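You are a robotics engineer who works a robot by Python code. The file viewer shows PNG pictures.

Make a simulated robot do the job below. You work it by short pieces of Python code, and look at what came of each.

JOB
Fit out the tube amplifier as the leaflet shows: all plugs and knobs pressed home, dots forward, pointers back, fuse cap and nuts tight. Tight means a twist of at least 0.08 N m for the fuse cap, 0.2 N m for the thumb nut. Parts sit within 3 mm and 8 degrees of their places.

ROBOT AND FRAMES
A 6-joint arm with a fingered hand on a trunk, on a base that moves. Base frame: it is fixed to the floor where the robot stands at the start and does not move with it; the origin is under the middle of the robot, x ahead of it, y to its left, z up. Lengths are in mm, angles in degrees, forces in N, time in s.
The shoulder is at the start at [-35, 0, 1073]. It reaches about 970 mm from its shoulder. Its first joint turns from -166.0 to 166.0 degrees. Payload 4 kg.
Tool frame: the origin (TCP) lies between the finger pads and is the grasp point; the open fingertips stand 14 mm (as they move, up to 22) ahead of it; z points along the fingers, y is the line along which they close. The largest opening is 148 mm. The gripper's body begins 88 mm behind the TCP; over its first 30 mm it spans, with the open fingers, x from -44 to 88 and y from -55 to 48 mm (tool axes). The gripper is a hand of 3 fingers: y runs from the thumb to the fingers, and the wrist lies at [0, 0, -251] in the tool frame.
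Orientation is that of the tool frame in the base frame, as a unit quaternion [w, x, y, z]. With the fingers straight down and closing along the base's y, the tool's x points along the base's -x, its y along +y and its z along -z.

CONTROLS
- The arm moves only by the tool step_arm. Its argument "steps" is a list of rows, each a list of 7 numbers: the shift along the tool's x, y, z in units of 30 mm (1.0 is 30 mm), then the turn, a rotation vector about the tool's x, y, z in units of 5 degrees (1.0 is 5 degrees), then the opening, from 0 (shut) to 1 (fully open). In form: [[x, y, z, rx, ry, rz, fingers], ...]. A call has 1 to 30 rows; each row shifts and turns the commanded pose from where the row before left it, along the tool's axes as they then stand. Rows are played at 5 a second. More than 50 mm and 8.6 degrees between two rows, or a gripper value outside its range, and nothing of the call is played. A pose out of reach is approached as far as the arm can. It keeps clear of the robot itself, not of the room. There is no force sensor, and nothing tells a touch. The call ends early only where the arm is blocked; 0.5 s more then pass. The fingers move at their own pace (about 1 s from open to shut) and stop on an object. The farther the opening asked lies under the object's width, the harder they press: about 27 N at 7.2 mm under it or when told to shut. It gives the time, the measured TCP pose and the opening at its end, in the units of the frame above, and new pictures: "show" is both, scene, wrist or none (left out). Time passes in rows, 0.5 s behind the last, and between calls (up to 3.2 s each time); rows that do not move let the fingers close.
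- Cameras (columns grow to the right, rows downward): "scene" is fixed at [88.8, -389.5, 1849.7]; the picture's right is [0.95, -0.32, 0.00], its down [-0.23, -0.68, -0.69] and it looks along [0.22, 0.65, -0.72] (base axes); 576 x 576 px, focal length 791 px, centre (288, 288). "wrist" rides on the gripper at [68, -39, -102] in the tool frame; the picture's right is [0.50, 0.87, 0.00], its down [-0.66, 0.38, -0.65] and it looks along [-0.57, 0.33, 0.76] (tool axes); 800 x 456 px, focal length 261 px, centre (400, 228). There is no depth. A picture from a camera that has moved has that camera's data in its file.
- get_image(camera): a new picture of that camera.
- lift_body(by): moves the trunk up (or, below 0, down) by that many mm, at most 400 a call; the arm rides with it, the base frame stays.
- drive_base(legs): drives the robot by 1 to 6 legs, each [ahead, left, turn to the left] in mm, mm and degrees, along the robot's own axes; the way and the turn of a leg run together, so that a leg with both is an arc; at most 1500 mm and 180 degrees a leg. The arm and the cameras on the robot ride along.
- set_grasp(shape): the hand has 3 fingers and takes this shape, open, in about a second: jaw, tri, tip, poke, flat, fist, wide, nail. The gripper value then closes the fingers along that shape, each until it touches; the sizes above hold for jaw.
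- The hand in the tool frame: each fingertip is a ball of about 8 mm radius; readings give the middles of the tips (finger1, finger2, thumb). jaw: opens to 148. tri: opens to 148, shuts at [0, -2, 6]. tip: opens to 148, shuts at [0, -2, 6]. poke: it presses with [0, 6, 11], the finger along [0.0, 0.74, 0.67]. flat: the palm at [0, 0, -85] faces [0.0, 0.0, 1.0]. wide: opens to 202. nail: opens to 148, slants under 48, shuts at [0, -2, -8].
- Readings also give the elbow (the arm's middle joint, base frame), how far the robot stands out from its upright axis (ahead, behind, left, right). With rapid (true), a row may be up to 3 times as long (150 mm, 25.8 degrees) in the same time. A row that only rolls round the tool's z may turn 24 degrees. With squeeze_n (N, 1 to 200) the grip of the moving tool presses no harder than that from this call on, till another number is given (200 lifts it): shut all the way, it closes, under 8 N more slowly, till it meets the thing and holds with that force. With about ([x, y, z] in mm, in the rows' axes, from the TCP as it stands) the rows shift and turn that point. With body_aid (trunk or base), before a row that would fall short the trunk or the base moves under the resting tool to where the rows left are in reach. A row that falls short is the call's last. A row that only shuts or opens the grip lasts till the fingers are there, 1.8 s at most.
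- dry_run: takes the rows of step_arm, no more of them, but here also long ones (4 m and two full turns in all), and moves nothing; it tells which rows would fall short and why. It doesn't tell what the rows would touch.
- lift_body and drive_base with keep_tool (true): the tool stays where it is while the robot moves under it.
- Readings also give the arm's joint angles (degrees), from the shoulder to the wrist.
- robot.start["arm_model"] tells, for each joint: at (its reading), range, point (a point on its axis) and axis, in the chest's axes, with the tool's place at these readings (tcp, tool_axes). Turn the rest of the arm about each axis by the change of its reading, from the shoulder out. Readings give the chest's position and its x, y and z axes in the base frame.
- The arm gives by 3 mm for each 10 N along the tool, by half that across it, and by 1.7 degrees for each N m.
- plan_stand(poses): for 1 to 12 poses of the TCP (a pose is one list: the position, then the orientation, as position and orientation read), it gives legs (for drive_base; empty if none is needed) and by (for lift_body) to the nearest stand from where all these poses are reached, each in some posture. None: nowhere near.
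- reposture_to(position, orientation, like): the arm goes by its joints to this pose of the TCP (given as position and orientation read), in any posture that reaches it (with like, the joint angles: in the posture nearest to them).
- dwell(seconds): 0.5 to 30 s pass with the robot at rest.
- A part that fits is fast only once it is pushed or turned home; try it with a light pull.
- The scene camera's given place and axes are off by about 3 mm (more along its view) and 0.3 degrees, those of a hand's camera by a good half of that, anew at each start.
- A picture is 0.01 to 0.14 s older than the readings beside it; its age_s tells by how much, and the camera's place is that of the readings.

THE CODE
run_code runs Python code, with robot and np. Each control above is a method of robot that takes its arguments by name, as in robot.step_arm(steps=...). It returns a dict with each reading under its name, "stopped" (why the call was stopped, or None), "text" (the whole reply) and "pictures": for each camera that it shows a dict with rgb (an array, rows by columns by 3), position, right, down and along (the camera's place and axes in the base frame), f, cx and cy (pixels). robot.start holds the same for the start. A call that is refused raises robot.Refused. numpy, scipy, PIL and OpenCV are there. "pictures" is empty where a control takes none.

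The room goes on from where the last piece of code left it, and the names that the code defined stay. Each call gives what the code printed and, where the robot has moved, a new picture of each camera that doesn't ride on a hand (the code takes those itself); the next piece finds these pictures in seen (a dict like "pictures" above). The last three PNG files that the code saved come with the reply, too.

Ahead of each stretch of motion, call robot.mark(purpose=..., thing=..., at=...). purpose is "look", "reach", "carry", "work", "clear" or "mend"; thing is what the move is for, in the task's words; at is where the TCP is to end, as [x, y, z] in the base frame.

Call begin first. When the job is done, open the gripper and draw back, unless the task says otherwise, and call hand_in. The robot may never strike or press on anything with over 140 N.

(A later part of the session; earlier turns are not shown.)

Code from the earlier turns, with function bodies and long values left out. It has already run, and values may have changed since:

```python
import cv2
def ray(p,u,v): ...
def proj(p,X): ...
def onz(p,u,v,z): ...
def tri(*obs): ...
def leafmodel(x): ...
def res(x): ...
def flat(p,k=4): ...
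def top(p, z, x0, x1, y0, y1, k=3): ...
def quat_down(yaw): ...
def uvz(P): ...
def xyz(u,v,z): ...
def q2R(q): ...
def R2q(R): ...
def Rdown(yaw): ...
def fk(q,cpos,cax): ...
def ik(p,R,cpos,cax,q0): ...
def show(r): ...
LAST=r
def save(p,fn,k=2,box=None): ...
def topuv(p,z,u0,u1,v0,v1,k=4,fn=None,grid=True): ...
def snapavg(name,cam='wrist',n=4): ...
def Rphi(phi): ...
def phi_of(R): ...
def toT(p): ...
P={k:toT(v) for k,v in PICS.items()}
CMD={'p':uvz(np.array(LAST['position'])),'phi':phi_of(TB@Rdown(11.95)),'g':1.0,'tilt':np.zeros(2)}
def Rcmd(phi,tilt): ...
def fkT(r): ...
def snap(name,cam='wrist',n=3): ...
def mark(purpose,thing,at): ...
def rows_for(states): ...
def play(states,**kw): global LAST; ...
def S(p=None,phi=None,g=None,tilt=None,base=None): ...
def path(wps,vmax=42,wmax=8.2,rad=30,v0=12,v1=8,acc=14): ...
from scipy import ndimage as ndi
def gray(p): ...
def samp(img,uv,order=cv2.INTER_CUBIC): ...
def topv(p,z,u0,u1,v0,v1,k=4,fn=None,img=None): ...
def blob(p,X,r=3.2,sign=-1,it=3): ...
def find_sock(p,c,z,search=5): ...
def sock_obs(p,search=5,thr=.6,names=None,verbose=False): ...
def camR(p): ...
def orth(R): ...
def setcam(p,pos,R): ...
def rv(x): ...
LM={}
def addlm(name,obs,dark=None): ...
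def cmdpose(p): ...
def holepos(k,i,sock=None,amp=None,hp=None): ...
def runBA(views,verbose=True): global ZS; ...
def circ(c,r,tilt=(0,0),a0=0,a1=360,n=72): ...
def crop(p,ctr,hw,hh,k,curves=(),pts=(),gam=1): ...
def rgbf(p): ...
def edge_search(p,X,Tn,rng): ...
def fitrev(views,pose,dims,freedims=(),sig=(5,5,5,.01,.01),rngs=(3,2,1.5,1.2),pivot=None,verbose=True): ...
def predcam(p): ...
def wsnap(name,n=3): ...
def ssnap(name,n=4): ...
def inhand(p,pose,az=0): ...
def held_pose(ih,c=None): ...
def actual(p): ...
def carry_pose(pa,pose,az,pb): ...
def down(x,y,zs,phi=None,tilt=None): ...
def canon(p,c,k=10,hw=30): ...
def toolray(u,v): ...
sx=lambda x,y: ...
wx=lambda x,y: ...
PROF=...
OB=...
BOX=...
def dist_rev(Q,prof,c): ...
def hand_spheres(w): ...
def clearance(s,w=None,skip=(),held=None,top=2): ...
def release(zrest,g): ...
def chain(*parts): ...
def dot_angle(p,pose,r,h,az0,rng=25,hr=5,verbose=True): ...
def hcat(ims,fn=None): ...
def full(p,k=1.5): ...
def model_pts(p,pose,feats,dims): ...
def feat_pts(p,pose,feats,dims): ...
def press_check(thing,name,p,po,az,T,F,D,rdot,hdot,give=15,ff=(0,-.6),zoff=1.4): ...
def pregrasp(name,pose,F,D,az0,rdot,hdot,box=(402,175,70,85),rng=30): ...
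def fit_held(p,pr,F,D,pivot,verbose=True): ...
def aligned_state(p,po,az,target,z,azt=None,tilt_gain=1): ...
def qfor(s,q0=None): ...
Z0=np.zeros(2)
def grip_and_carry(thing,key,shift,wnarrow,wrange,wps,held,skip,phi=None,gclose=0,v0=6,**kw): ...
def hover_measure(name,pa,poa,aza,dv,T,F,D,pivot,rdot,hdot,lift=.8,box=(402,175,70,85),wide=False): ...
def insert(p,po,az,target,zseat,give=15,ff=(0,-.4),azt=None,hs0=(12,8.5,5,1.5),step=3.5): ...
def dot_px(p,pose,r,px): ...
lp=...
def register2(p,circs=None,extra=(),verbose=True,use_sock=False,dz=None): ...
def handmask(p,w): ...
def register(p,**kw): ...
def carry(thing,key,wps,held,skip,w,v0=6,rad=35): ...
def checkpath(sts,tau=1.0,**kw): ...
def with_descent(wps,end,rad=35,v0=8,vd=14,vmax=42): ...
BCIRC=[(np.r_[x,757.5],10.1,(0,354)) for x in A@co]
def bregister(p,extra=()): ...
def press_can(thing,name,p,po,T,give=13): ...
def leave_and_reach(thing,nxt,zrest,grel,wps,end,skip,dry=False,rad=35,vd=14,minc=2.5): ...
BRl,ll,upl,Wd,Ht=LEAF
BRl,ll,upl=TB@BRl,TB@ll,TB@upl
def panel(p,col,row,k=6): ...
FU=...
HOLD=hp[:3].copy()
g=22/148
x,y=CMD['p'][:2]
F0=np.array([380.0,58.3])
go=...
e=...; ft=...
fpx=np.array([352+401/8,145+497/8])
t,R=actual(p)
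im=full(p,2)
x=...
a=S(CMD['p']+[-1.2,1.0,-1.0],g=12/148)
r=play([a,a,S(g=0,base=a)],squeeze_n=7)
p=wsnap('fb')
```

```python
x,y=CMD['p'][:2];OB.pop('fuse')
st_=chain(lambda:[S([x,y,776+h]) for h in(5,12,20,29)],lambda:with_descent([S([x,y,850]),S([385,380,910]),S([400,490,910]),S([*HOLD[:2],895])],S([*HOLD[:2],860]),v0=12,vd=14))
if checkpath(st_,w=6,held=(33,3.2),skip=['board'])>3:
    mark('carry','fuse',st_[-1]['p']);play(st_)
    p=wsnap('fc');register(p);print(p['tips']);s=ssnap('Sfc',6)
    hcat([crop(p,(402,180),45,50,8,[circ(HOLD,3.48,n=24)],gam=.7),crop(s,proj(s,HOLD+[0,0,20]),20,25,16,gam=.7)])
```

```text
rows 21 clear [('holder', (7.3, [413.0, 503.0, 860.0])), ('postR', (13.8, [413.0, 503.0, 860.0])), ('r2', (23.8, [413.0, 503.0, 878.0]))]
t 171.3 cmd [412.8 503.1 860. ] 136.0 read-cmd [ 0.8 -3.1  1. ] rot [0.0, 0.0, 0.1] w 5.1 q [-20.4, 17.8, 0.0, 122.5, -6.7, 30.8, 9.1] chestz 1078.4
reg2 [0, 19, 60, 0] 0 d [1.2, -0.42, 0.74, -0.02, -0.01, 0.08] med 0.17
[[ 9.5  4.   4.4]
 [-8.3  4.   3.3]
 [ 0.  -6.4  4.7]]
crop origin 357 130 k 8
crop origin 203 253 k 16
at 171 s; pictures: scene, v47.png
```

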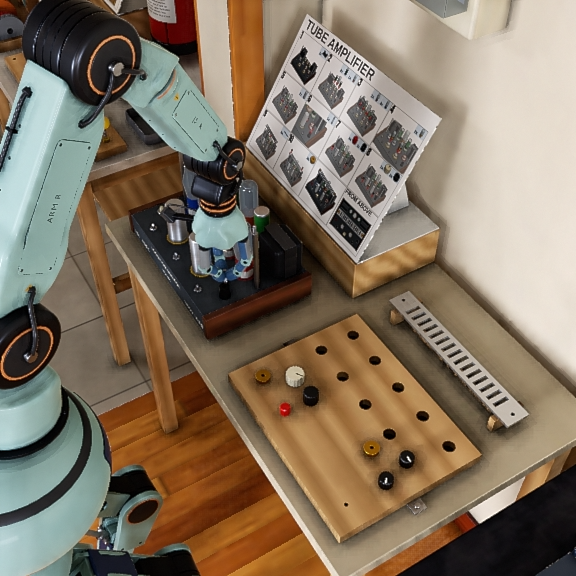

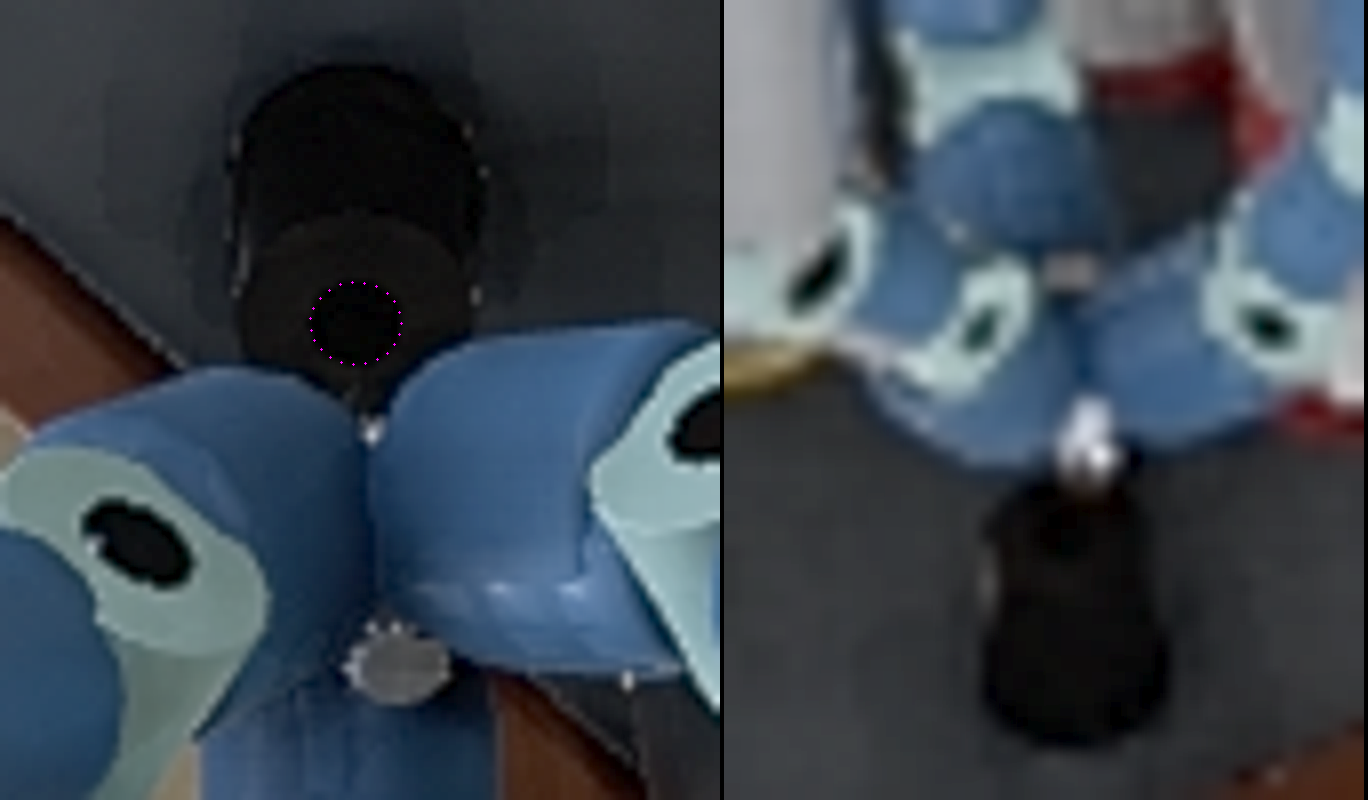

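```python
def stack(cam,n):
    return np.mean([robot.get_image(camera=cam)['pictures'][cam]['rgb'].astype(np.float32) for _ in range(n)],0)
def zoom(I,ctr,hw,hh,k,lo=0,hi=255,gam=1,marks=(),interp=cv2.INTER_CUBIC):
    x0,y0=int(ctr[0]-hw),int(ctr[1]-hh);im=cv2.resize(np.asarray(I,np.float32)[y0:y0+2*hh,x0:x0+2*hw],None,fx=k,fy=k,interpolation=interp)
    im=(255*np.clip((im-lo)/(hi-lo),0,1)**gam).astype(np.uint8)
    for m in marks:
        x=(np.array(m)-[x0,y0])*k-.5;cv2.circle(im,(int(round(x[0])),int(round(x[1]))),1,(255,0,255),-1)
    print('zoom origin',x0,y0,'k',k);return im
Iw=stack('wrist',16);Is=stack('scene',16)
hcat([zoom(Iw,(403,178),14,14,28,0,90,.8),zoom(Iw,(406,210),12,12,24,0,200,.8),zoom(Is,(225,280),9,16,24,0,255,.6)])
```

```text
zoom origin 389 164 k 28
zoom origin 394 198 k 24
zoom origin 216 264 k 24
at 171 s; pictures: v48.png
```

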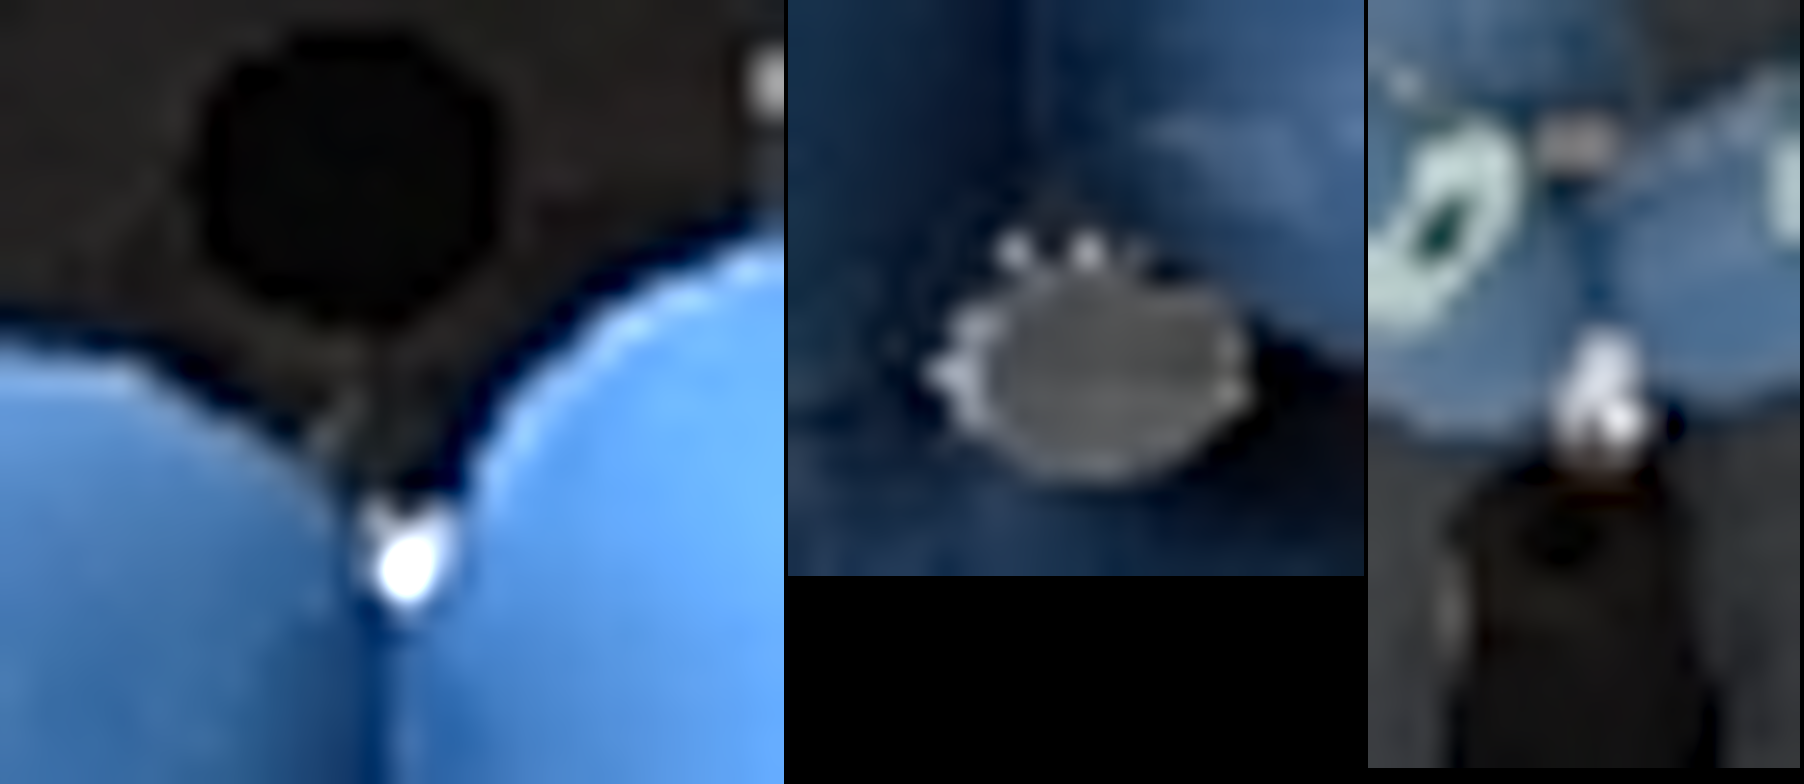

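```python
s=P['Sfc'];p=P['fc']
print('holder hole in scene',proj(s,HOLD),'seen',216+(1562-1368)/24,264+535/24)
top_,e=tri((p,407.1,213.3),(s,224.7,269.9));bot_,e2=tri((p,404.4,164+483/28),(s,225.8,283.2));print(top_,e,bot_,e2,np.linalg.norm(top_-bot_))
t,R=actual(p);print(R.T@(top_-t),R.T@(bot_-t))
ax=(top_-bot_)/np.linalg.norm(top_-bot_);print(np.degrees([-ax[1],ax[0]]),bot_[:2]-HOLD[:2])
```

```text
holder hole in scene [224.3 286.4] seen 224.08333333333334 286.2916666666667
[416.4 503.4 859.5] [0.0, 0.0] [416.  502.2 827.1] [0.2, 0.2] 32.438945290235786
[-0.1  2.5  1.2] [-1.1  1.8 33.6]
[-2.   0.6] [ 3.3 -0.9]
at 171 s; pictures: none, as the robot has not moved
```

```python
po=np.array([416.15,502.15,827.1,-2.0,.6])
a=aligned_state(p,po,None,HOLD[:2],822.0);print(a)
mark('work','fuse',[*a['p'][:2],830]);play([S(a['p']+[0,0,4],base=a),S(a['p']+[0,0,1.5],base=a),a])
pa=p;p=wsnap('fd',8);register(p);pr,_=carry_pose(pa,po,0,p);print(np.round(pr,2),HOLD,p['tips'])
s=ssnap('Sfd',2);Iw=stack('wrist',12);Is=stack('scene',12)
hcat([zoom(Iw,(403,181),14,14,28,0,90,.8,proj(p,np.vstack([circ(HOLD,3.48,n=36),circ(pr[:3],2.9,n=18)]))),zoom(Iw,(406,210),12,12,24,0,200,.8),zoom(Is,(224,282),9,16,24,0,255,.6,proj(s,np.vstack([circ(HOLD,3.48,n=24),circ(pr[:3],2.9,n=12)])))])
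```

```text
{'p': array([409. , 503. , 854.9]), 'phi': 136.00000193483103, 'g': 0.0, 'tilt': array([ 2. , -0.6])}
t 172.0 cmd [409.  503.  854.9] 136.0 read-cmd [ 1.8 -0.8  1.8] rot [-0.04, 0.01, 0.1] w 5.1 q [-19.5, 17.5, 0.0, 124.3, -3.4, 27.9, 5.4] chestz 1078.4
reg2 [0, 21, 25, 0] 0 d [1.13, -0.66, -0.19, -0.01, -0.07, -0.16] med 0.17
[412.7 502.9 821.1   0.   -0.1] [412.8 503.1 819.7] [[ 9.5  4.   4.4]
 [-8.3  4.   3.3]
 [ 0.  -6.4  4.7]]
zoom origin 389 167 k 28
zoom origin 394 198 k 24
zoom origin 215 266 k 24
at 172 s; pictures: scene, v49.png
```

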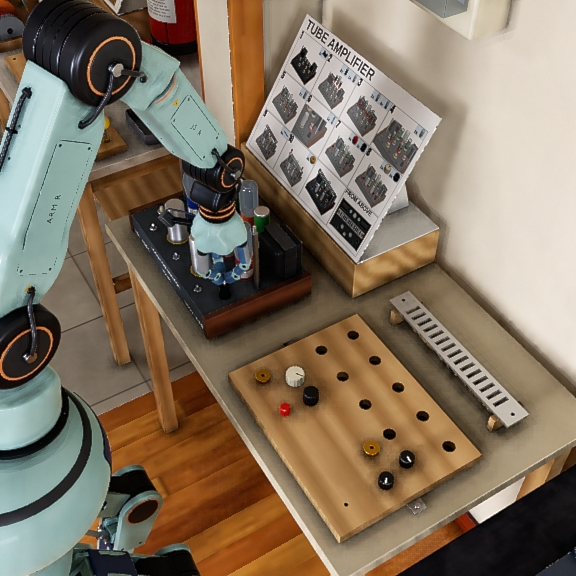

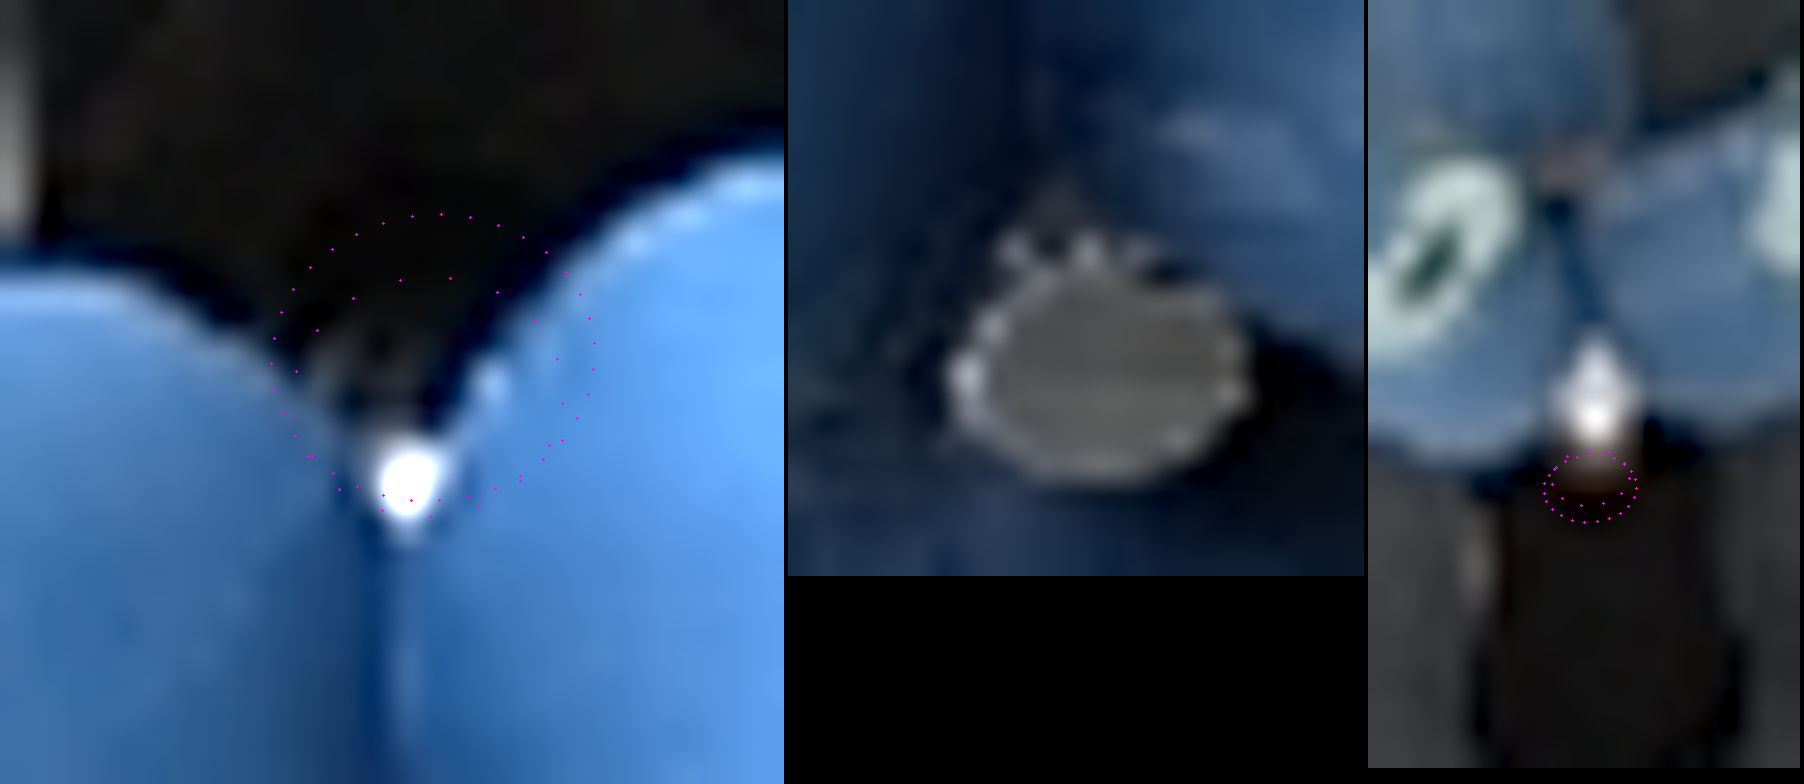

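```python
Iw=stack('wrist',24);G=ndi.gaussian_filter(Iw.mean(2),.6);G3=np.dstack([G]*3)
mk=proj(p,np.vstack([circ(HOLD,3.48,n=24),circ(HOLD,9.2,n=48),circ([*HOLD[:2],794.5],11,n=48)]))
hcat([zoom(G3,(403,166),26,30,14,0,35,1,mk),zoom(G3,(403,166),26,30,14,0,35,1)])
```

```text
zoom origin 377 136 k 14
zoom origin 377 136 k 14
at 172 s; pictures: v50.png
```

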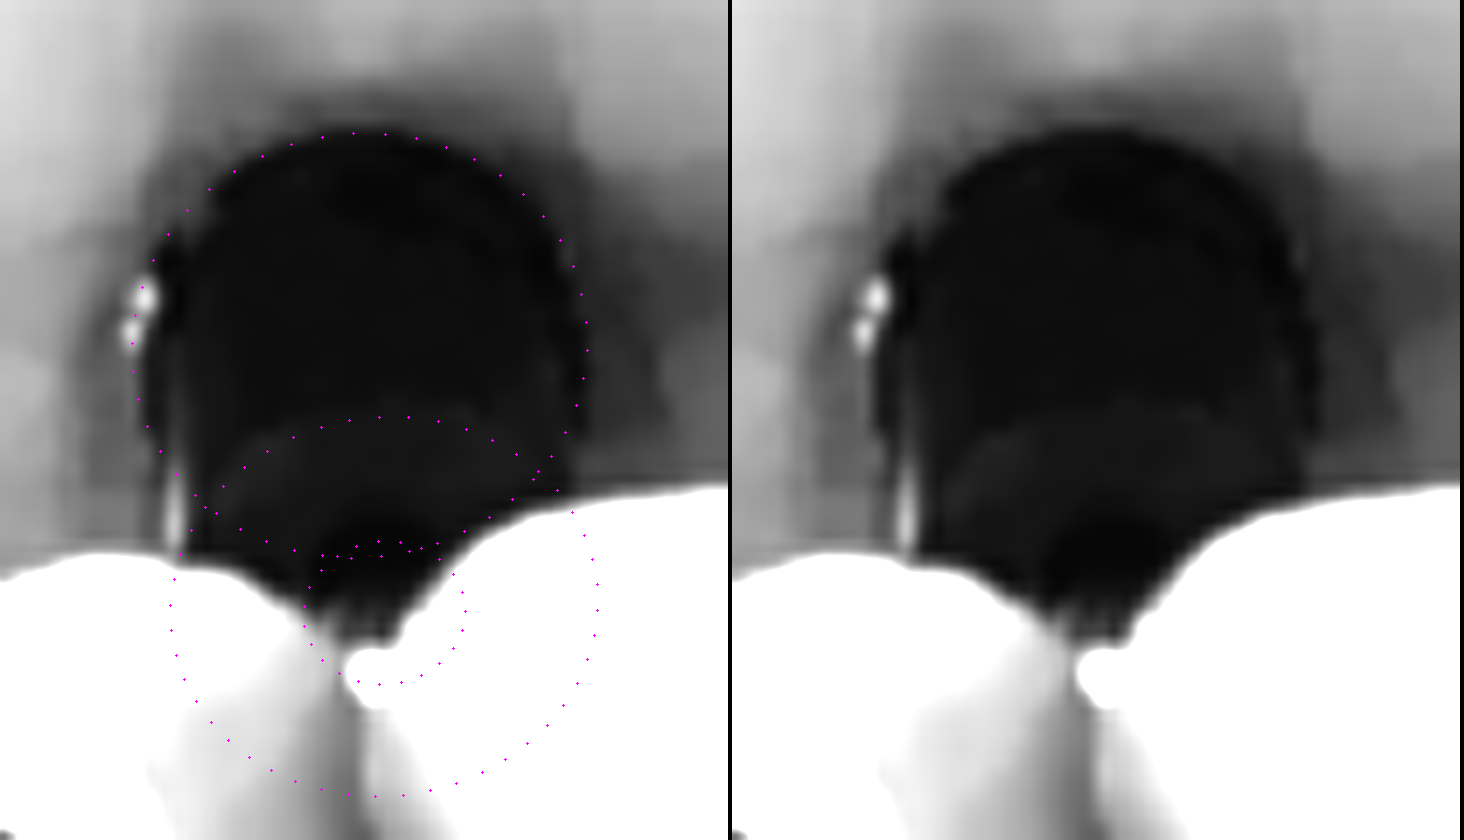

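```python
x,y,z=CMD['p'];x-=.45;y+=.3
play([S([x,y,z-h]) for h in(.5,2,3.5,5.5,7.5)])
p=wsnap('fe',4);print(p['tips']);register(p)
hcat([zoom(P[n]['rgb'],(404,198),22,28,12,0,200,.7) for n in('fd','fe')])
```

```text
t 173.3 cmd [408.6 503.3 847.4] 136.0 read-cmd [ 1.8 -0.4  1.5] rot [0.05, -0.06, 0.1] w 5.4 q [-19.5, 18.5, 0.0, 124.5, -3.5, 26.7, 5.6] chestz 1078.4
[[ 9.5  5.   3.9]
 [-8.3  4.   3.3]
 [ 0.  -6.4  4.7]]
reg2 [0, 22, 12, 0] 0 d [1.05, -0.49, -0.21, 0.01, -0.06, -0.16] med 0.12
zoom origin 382 170 k 12
zoom origin 382 170 k 12
at 173 s; pictures: scene, v51.png
```

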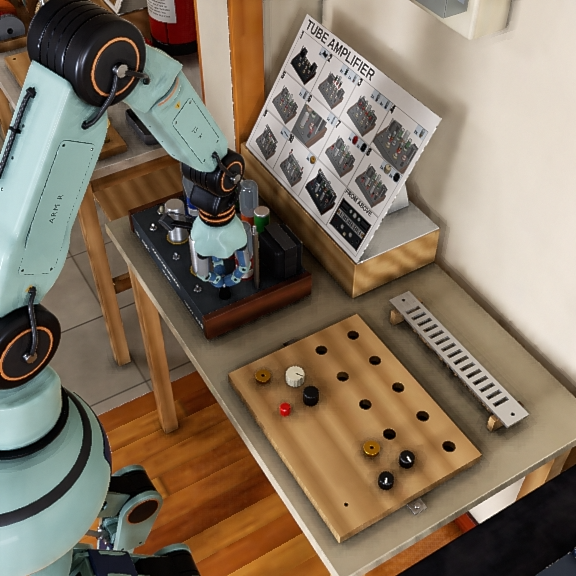

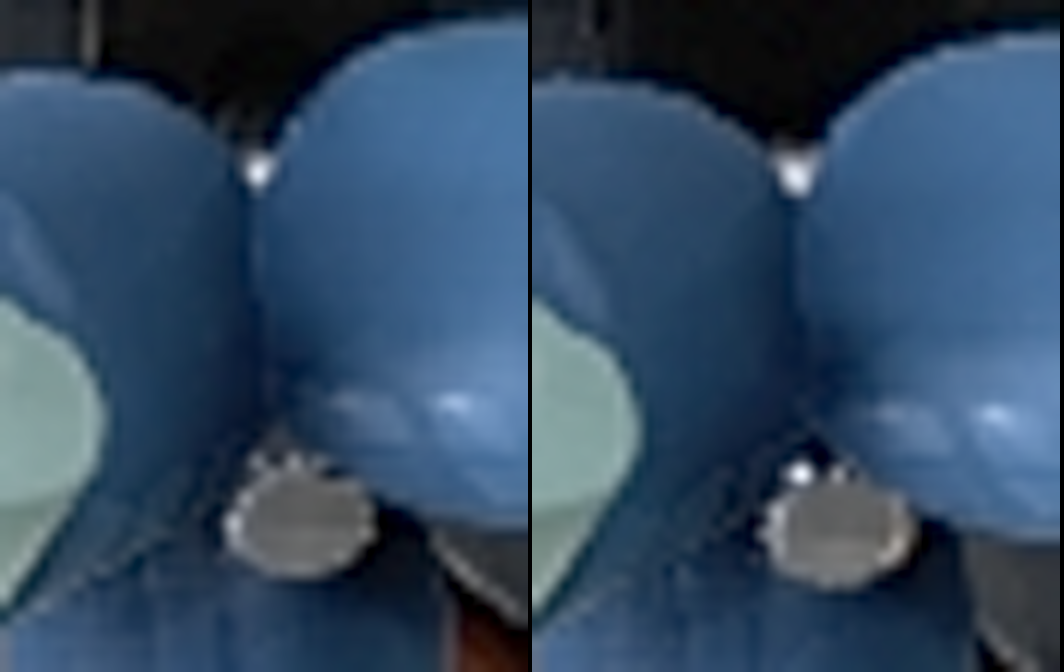

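```python
x,y,z=CMD['p']
play([S([x,y,h]) for h in(844,840,836.5,834,833)])
p=wsnap('ff',3);print(p['tips'])
mark('clear','fuse',[x,y,833]);play([S(g=20/148)])
p=wsnap('fg',6);register(p);s=ssnap('Sfg',6)
hcat([zoom(P['ff']['rgb'],(404,198),22,28,10,0,200,.7),zoom(p['rgb'],(403,196),36,35,8,0,200,.6,proj(p,circ(HOLD,9.2,n=36))),zoom(s['rgb'],(224,282),14,16,17,0,255,.6)])
```

```text
t 174.5 cmd [408.6 503.3 833. ] 136.0 read-cmd [ 2.6 -1.7  1.2] rot [0.05, -0.06, 0.1] w 5.4 q [-19.5, 20.3, 0.0, 124.7, -3.9, 24.7, 5.9] chestz 1078.5
[[ 9.6  4.6  3.3]
 [-8.3  4.   3.3]
 [ 0.  -6.4  4.7]]
t 175.8 cmd [408.6 503.3 833. ] 136.0 read-cmd [ 0.4 -0.8  1. ] rot [-0.04, 0.01, 0.1] w 20.5 q [-19.5, 20.5, 0.0, 124.7, -3.8, 24.5, 5.8] chestz 1078.4
reg2 [0, 22, 39, 0] 0 d [0.6, -0.36, 1.43, -0.06, 0.03, 0.16] med 0.17
zoom origin 382 170 k 10
zoom origin 367 161 k 8
zoom origin 210 266 k 17
at 176 s; pictures: scene, v52.png
```

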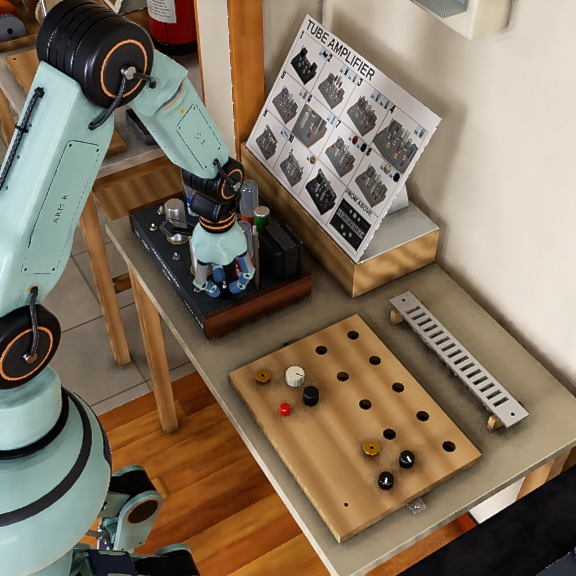

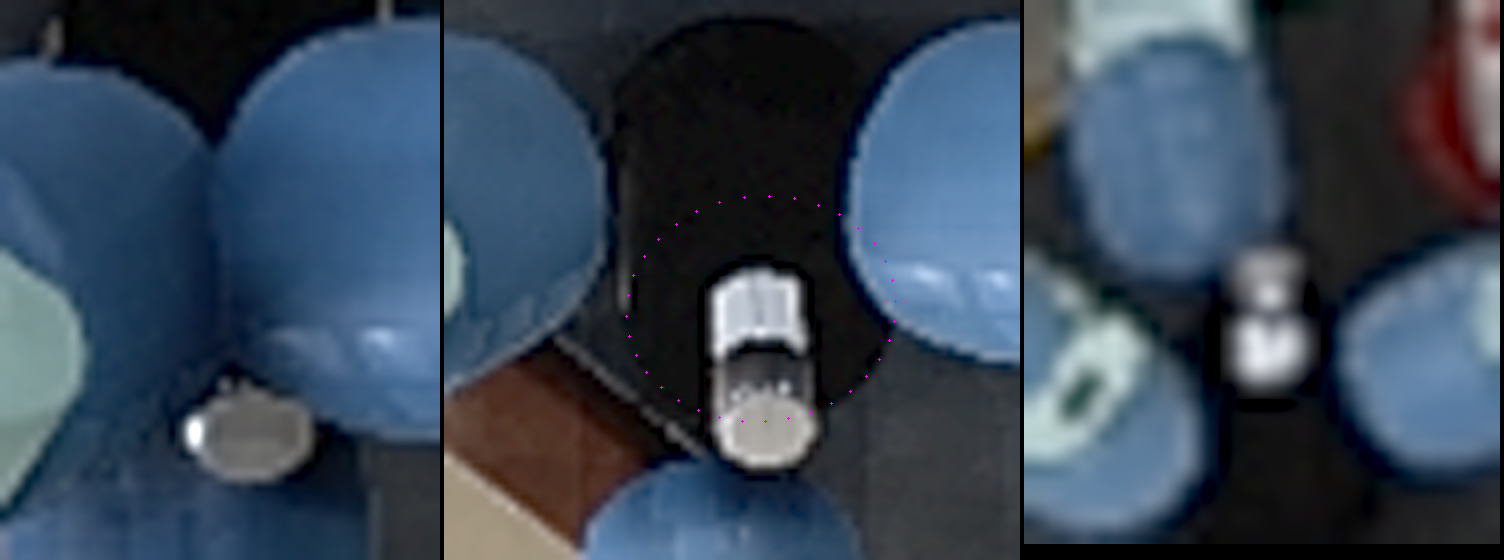

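```python
print(tri((p,407.1,215),(s,210+(1268-1024)/17,266+262/17)))
def panelz(p,x0,y0,w,h,k):
    xs=x0+np.arange(0,w,1/k);ys=y0+np.arange(0,h,1/k);X,Y=np.meshgrid(xs,ys)
    Q=BRl+ll*(Wd-X[...,None])+upl*(Ht-Y[...,None]);im=samp(p['rgb'],proj(p,Q));return (255*(im/255)**.6).astype(np.uint8)
hcat([panelz(P[n],245,245,62,50,10) for n in('g1c','g2c','orc')])
hcat([panelz(P['c2h'],245,150,62,60,10),panelz(P['g2c'],245,150,62,60,10),panelz(P['b1c'],345,150,62,60,10)])
```

```text
(array([413.2, 502.5, 832.5]), [0.3, 0.3])
at 176 s; pictures: v53.png, v54.png
```

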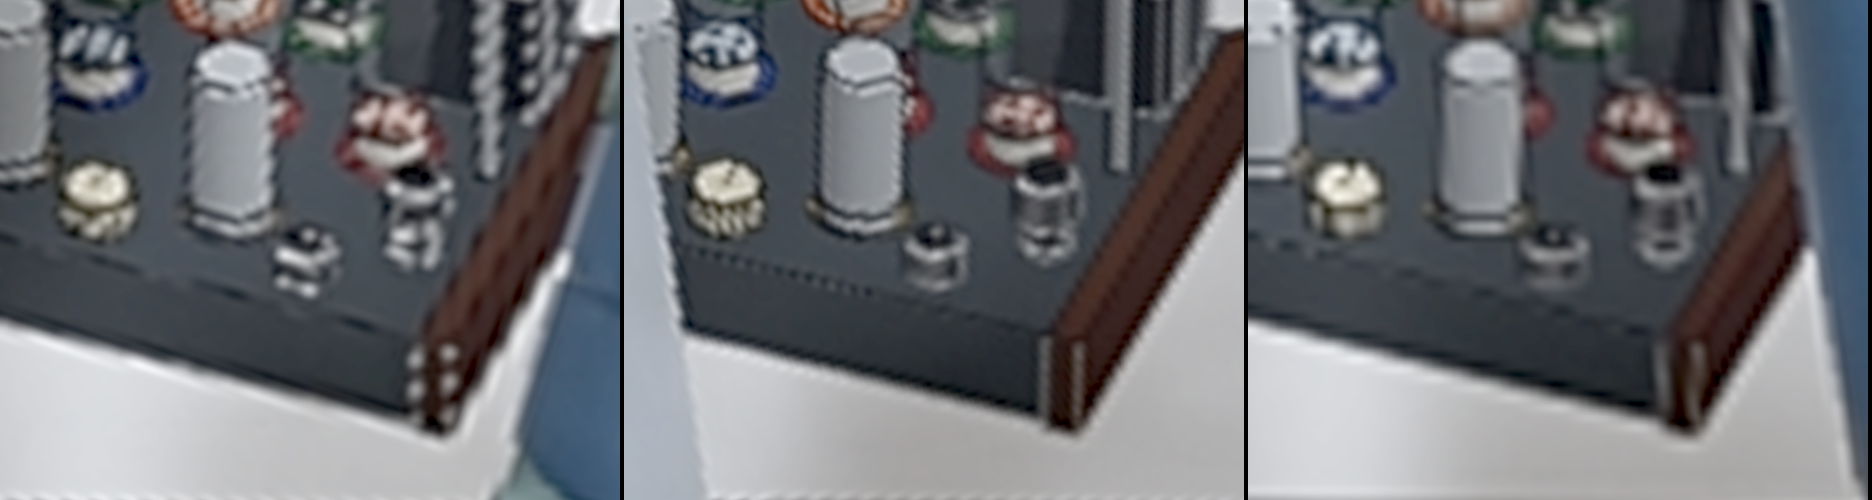

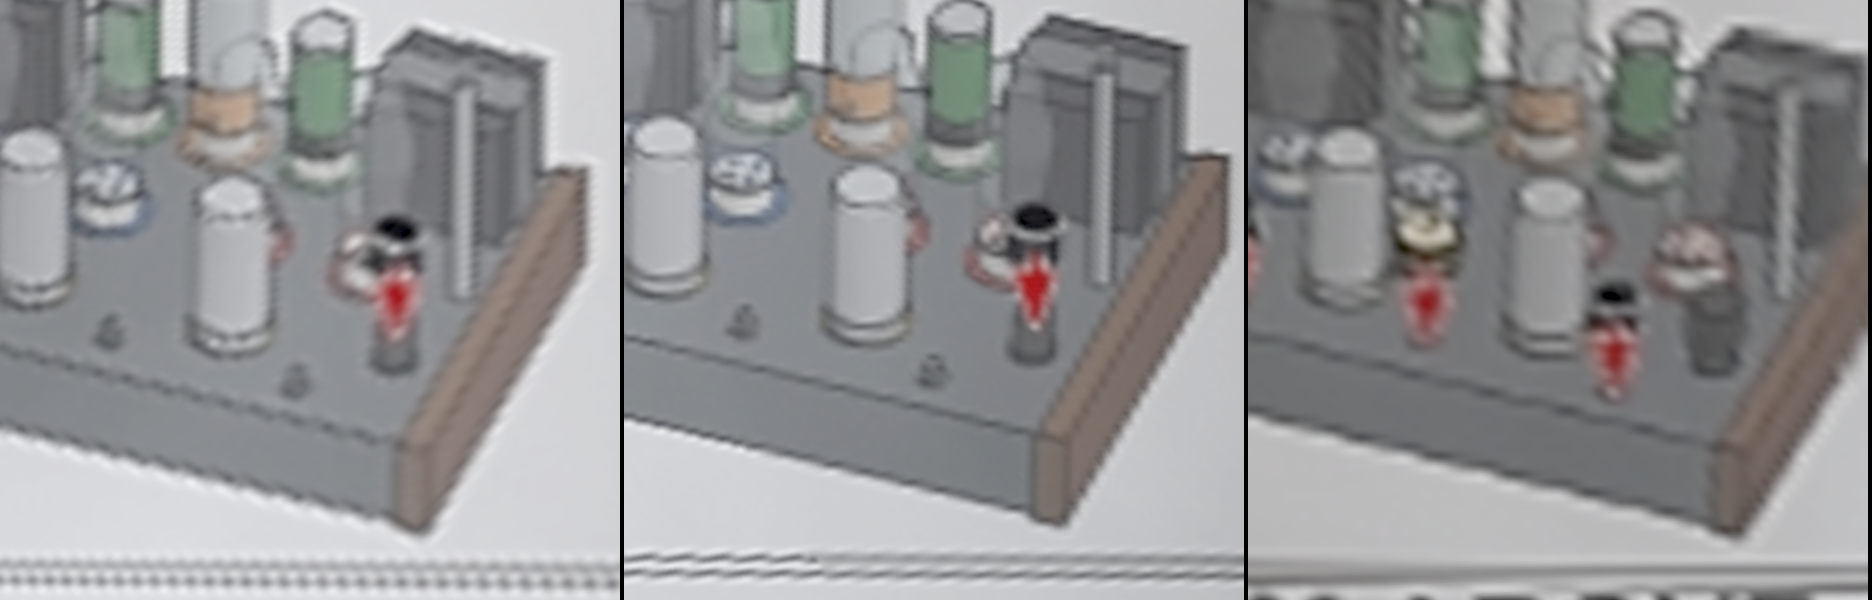

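```python
x,y=HOLD[:2]-[.6,-.4]
mark('work','fuse',[x,y,840])
st_=[S([409,503.3,842],g=20/148),S([411,503.4,851],g=18/148,tilt=[1,-.3]),S([x,y,853],g=14/148,tilt=Z0),S([x,y,853],g=0,tilt=Z0)]
r=play(st_,squeeze_n=20);print(r['fingertips'])
r=play([S([x,y,h]) for h in(849,845.5,843,841,839)]);print(r['fingertips'])
p=wsnap('fh',3);register(p);s=ssnap('Sfh',6)
hcat([zoom(p['rgb'],(403,196),36,35,7,0,200,.6,proj(p,circ(HOLD,9.2,n=36))),zoom(s['rgb'],(224,282),14,16,15,0,255,.6)])
```

```text
t 177.9 cmd [412.2 503.5 853. ] 136.0 read-cmd [1.6 0.8 0.1] rot [0.16, 0.01, 0.25] w 0.1 q [-20.3, 18.6, 0.0, 122.8, -6.3, 29.6, 8.8] chestz 1078.4
[[6.6, 3.3, 6.0], [-6.2, 3.7, 5.5], [0.2, -5.8, 5.4]]
t 179.4 cmd [412.2 503.5 839. ] 136.0 read-cmd [ 1.4 -0.7  5.1] rot [0.33, -0.15, 0.1] w 0.1 q [-20.2, 19.9, 0.0, 122.9, -6.6, 28.1, 9.0] chestz 1078.4
[[4.6, 4.0, 6.7], [-4.0, 2.7, 5.6], [-0.2, -5.5, 5.1]]
reg2 [0, 19, 19, 0] 0 d [1.51, -0.54, 6.24, 0.05, -0.0, 0.15] med 0.07
zoom origin 367 161 k 7
zoom origin 210 266 k 15
at 179 s; pictures: scene, v55.png
```

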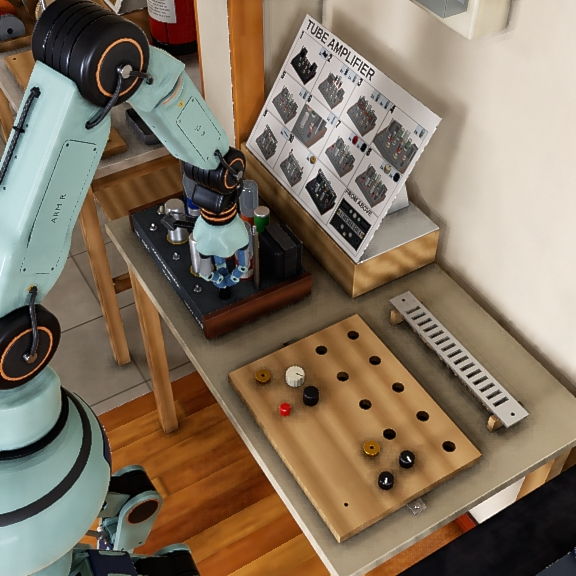

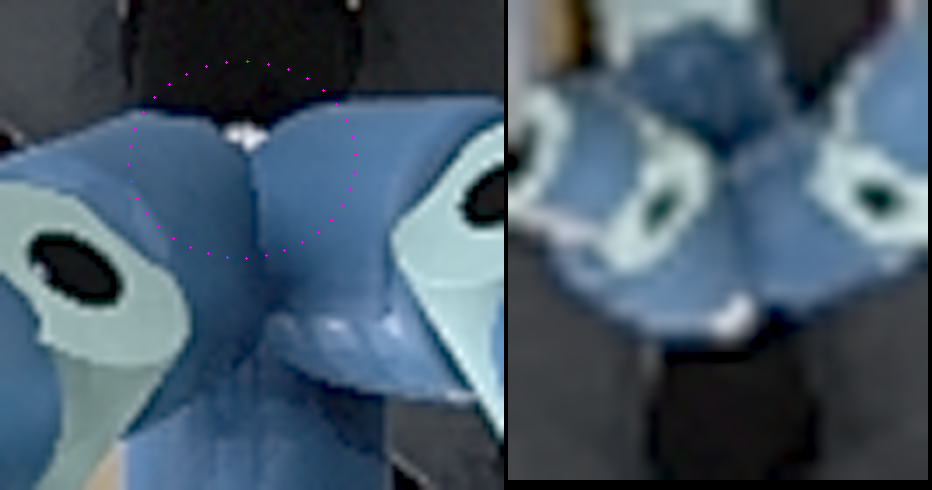

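```python
for n in('c1a','c2a','g1h','g1a','r2c','y1c','fa'):
    print(n,[np.round(proj(P[n],[*OB[k][1:3],770])).tolist() for k in('jewel','fcap','cream','kA','kB')])
s=P['Sc1b'];s=P['Sfg']
JF=[('c','rt','H',84,276),('c','r',0,-60,60),('s','r',2,12)]
JW,JD=fitrev([(s,JF),(P['W0'],JF),(P['r2c'],JF)],[387.8,249.8,757.5,0,0],{'rt':8,'H':16,'r':8.5},('rt','H','r'),sig=(2,2,.01,.01,.01))
KF=[('c','rt','H',84,276),('c','r',0,-60,60),('s','r',3,20)]
FC,FCD=fitrev([(s,KF),(P['W0'],KF),(P['c2a'],KF)],[436,249.2,757.5,0,0],{'rt':12.5,'H':25,'r':13},('rt','H','r'),sig=(2,2,.01,.01,.01))
hcat([crop(q,proj(q,Y[:3]+[0,0,10]),a,a,k,model_pts(q,Y,F,D),gam=.6) for q,Y,F,D,a,k in((P['r2c'],JW,JF,JD,26,8),(P['W0'],JW,JF,JD,13,16),(P['c2a'],FC,KF,FCD,30,7),(P['W0'],FC,KF,FCD,17,12))])
LAMP=lp[:3].copy()
print([(ph,clearance(S([*LAMP[:2],814],ph,28/148,Z0),top=1)[0]) for ph in range(200,260,8)])
print([(ph,clearance(S([*JW[:2],774],ph,30/148,Z0),top=2,skip=['jewel','board'])[0]) for ph in range(140,260,15)])
```

```text
c1a [[517.0, 166.0], [499.0, 219.0], [558.0, 220.0], [302.0, 271.0], [273.0, 233.0]]
c2a [[590.0, 157.0], [556.0, 212.0], [613.0, 217.0], [338.0, 255.0], [317.0, 211.0]]
g1h [[603.0, -30.0], [521.0, -22.0], [505.0, 71.0], [353.0, -1420.0], [719.0, -2094.0]]
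g1a [[617.0, -242.0], [466.0, -109.0], [505.0, 36.0], [-1483.0, -2906.0], [3746.0, 9005.0]]
r2c [[-38.0, -5.0], [32.0, 77.0], [98.0, 76.0], [-103.0, 162.0], [-204.0, 105.0]]
y1c [[84.0, 217.0], [128.0, 249.0], [162.0, 239.0], [82.0, 307.0], [34.0, 289.0]]
fa [[1132.0, -331.0], [1021.0, -65.0], [1457.0, -311.0], [530.0, 293.0], [475.0, 268.0]]
fit [388.39, 249.73, 757.5, 0.0, 0.0] {'rt': 7.59, 'H': 15.04, 'r': 7.42} med px [0.17, 0.35, 0.18] n [(82, 82), (66, 82), (7, 82)]
fit [437.88, 248.35, 757.5, 0.0, 0.0] {'rt': 12.72, 'H': 22.36, 'r': 12.94} med px [0.2, 0.23, 0.57] n [(82, 82), (75, 82), (13, 82)]
crop origin -58 -30 k 8
crop origin 330 78 k 16
crop origin 522 182 k 7
crop origin 319 111 k 12
[(200, (-3.4, 'postL')), (208, (2.3, 'postL')), (216, (5.0, 'deck')), (224, (5.0, 'deck')), (232, (5.0, 'deck')), (240, (4.8, 'b1')), (248, (-1.2, 'b1')), (256, (-6.7, 'b1'))]
[(140, (6.8, 'fcap')), (155, (-3.1, 'fcap')), (170, (-11.8, 'fcap')), (185, (-12.3, 'fcap')), (200, (-5.0, 'fcap')), (215, (4.9, 'fcap')), (230, (5.5, 'cream')), (245, (10.0, 'cream'))]
at 179 s; pictures: v56.png
```

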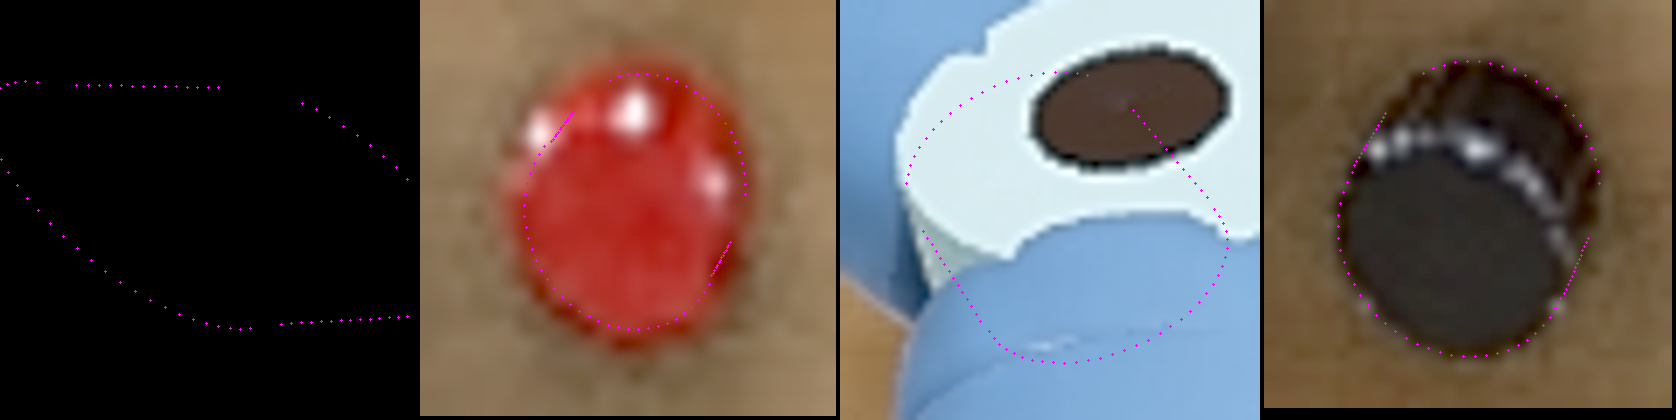

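```python
PROF['jewel']=[(8.4,0),(8.4,16)];PROF['fcap']=[(13.1,0),(13.1,24.5)];PROF['cream']=[(16,0),(16,19)];PROF['knob']=[(12.7,0),(12.7,18.5)];PROF['nut']=[(13.5,0),(13.5,14.5)]
OB['jewel']=('jewel',388.1,249.8,757.5);OB['fcap']=('fcap',436.8,248.9,757.5)
for k in('cream','kA','kB','nutL','nutR'): OB[k]=OB[k][:3]+(757.5,)
PROF['holder']=[(11,0),(9.3,3),(9.3,25.7),(3,25.8),(3,38)]
BOX['board']=([344,25,740],[612,370,757.5]);BOX['deck']=([358,478,740],[568,800,794.5])
g=30/148;J0=np.array([387.0,250.3]);x,y=CMD['p'][:2]
print(qfor(S([*J0,773.5],240)),clearance(S([*J0,773.5],240,g),top=4))
go=with_descent([S([x,y,880]),S([396,455,895],150,.1),S([385,300,850],225,g),S([*J0,835],240,g),S([*J0,802],240,g)],S([*J0,773.5],240,g),vd=12,rad=25)
if checkpath(go,skip=['holder','board'])>2.5:
    mark('reach','red lens',go[-1]['p']);play(go)
    p=wsnap('ja');bregister(p,[(LM['nutL'],blob(p,LM['nutL'],5)[0])]);print(actual(p)[0])
    JF=[('c','rt','H',84,276),('c','r',0,-60,60),('s','r',2,12)]
    poa,JD=fitrev([(p,JF)],[388.1,249.8,757.5,0,0],{'rt':8,'H':15.5,'r':8.3},('rt','H','r'),sig=(.5,.5,.01,.01,.01));dv=poa[:2]-actual(p)[0][:2];print(dv)
    hcat([crop(p,(402,195),50,42,8,model_pts(p,poa,JF,JD),gam=.8),full(p,1.1)])
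```

```text
(array([  17.2,   27.8,    0. ,  128.4,   11.2,   14.8, -148.4]), np.float64(0.0)) [(2.0, 'board'), (5.6, 'jewel'), (8.9, 'cream'), (20.8, 'fcap')]
rows 19 clear [('jewel', (5.4, [387.0, 251.0, 781.0])), ('cream', (8.9, [387.0, 250.0, 774.0])), ('postR', (9.3, [412.0, 504.0, 843.0]))]
t 183.6 cmd [387.  250.3 773.5] 240.0 read-cmd [ 2.3 -0.6  2.1] rot [-0.04, 0.23, 0.14] w 31.2 q [17.0, 27.6, 0.0, 128.1, 10.2, 15.3, -147.4] chestz 1078.5
reg2 [34, 0, 48, 15, 0, 26, 50, 0, 0] 1 d [0.85, -0.4, 1.1, -0.06, 0.18, 0.08] med 0.22
[387.8 249.9 774.6]
fit [388.55, 250.22, 757.5, 0.0, 0.0] {'rt': 8.45, 'H': 15.47, 'r': 8.57} med px [0.22] n [(81, 82)]
[0.7 0.3]
crop origin 352 153 k 8
at 184 s; pictures: scene, v57.png
```

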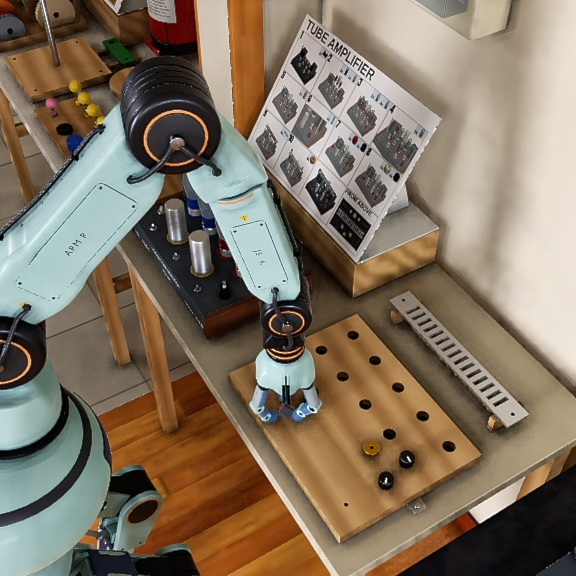

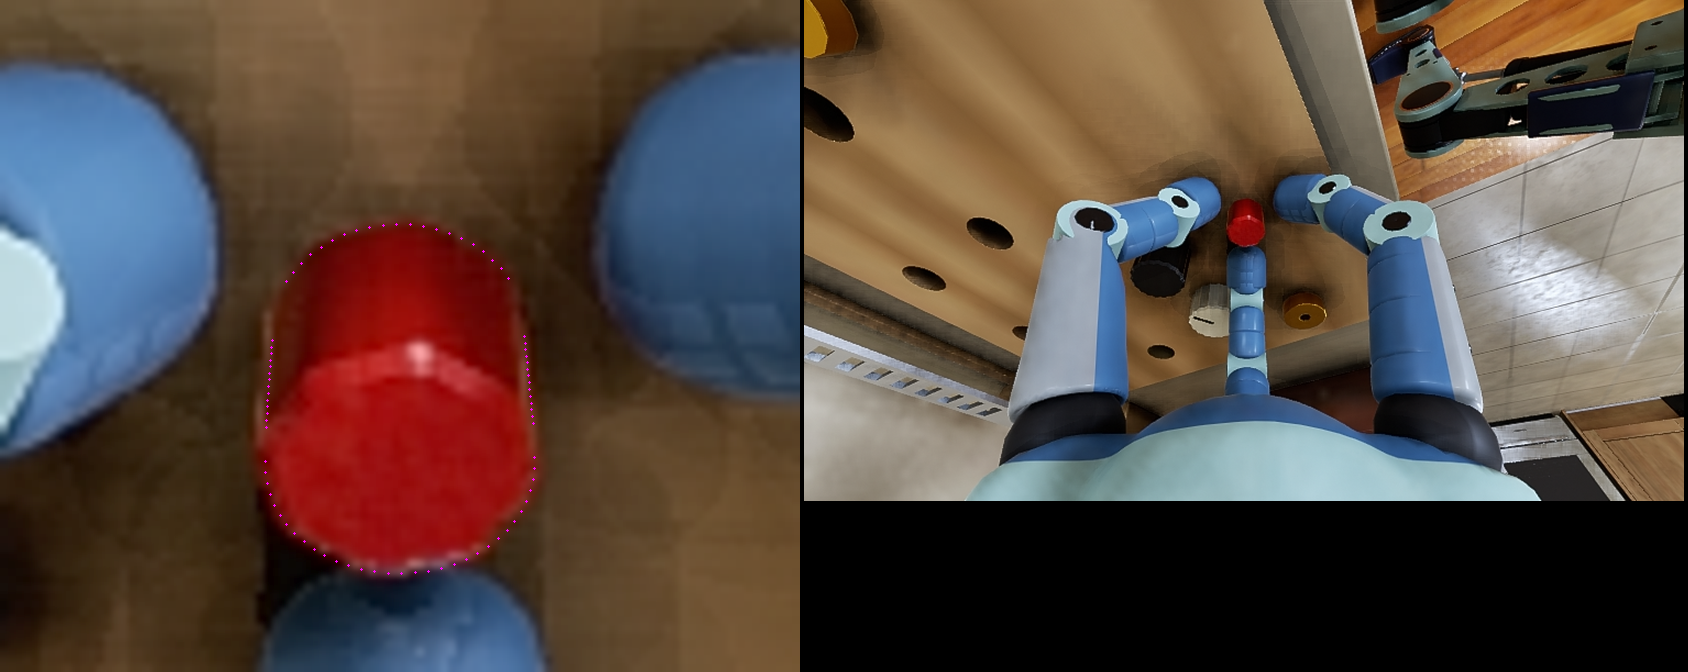

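```python
a=S(CMD['p']+[.6,.2,-1.0],g=24/148)
r=play([a,a,S(g=0,base=a)],squeeze_n=20);print(r['fingertips'])
OB['lamp']=('lamp',*LAMP[:2],794.5);PROF['lamp']=[(9.1,0),(9.1,3),(4.8,3.1),(4.5,11),(2.5,14.3)]
hzj=773.6-757.5-1;T=LAMP[:2];x,y=CMD['p'][:2];OB.pop('jewel')
st_=with_descent([S([x,y,830]),S([385,420,925],232),S([388,690,925],226),S([*T,905],226),S([*T,860],226)],S([*T,814+hzj],226),v0=6,vd=15)
if 12<r['width']<26 and checkpath(st_,w=16,held=(hzj,8.5),skip=['board'])>3:
    mark('carry','red lens',st_[-1]['p']);play(st_)
    p=wsnap('jc');register(p);print(p['tips'])
    pr,_=carry_pose(P['ja'],poa+[-.6,-.2,2,0,0],0,p);print(np.round(pr,2),T)
    JF2=[('c','rt','H',96,264),('c','r',0,-30,30)]
    po,_=fitrev([(p,JF2)],pr,JD,sig=(1.5,1.5,1,3,3),rngs=(3,2,1.5,1.2),pivot=11)
    hcat([crop(p,(402,188),45,48,8,model_pts(p,po,JF2,JD)+[circ(LAMP,9.1,n=36)],[LAMP+[0,0,11.3]],gam=.8),full(p,1.1)])
```

```text
t 184.5 cmd [387.6 250.5 772.5] 240.0 read-cmd [ 1.5 -1.3  0.5] rot [-0.04, 0.23, -0.0] w 24.1 q [17.0, 27.8, 0.0, 128.1, 10.3, 15.2, -147.5] chestz 1078.4
[[9.6, 6.3, 1.6], [-10.5, 6.3, 2.3], [-0.6, -13.2, 3.1]]
rows 21 clear [('lamp', (5.2, [413.0, 775.0, 829.0])), ('postL', (6.0, [413.0, 775.0, 829.0])), ('cream', (12.1, [388.0, 250.0, 773.0]))]
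t 189.2 cmd [413.4 774.9 829.1] 226.0 read-cmd [ 1.1 -1.4  1.3] rot [-0.34, -0.01, 0.15] w 23.9 q [-47.5, 39.8, 0.0, 89.7, -10.5, 44.6, -52.2] chestz 1078.4
reg2 [19, 0, 0, 28] 0 d [0.39, -0.78, 1.08, -0.06, -0.01, 0.14] med 0.1
[[  9.6   6.3   1.6]
 [-11.1   6.2   1.8]
 [ -0.6 -13.2   3.1]]
[413.9 774.2 815.1  -0.1  -0.2] [413.4 774.9]
fit [414.21, 773.7, 814.18, 1.22, -1.49] {} med px [0.31] n [(36, 40)]
crop origin 357 140 k 8
at 189 s; pictures: scene, v58.png
```

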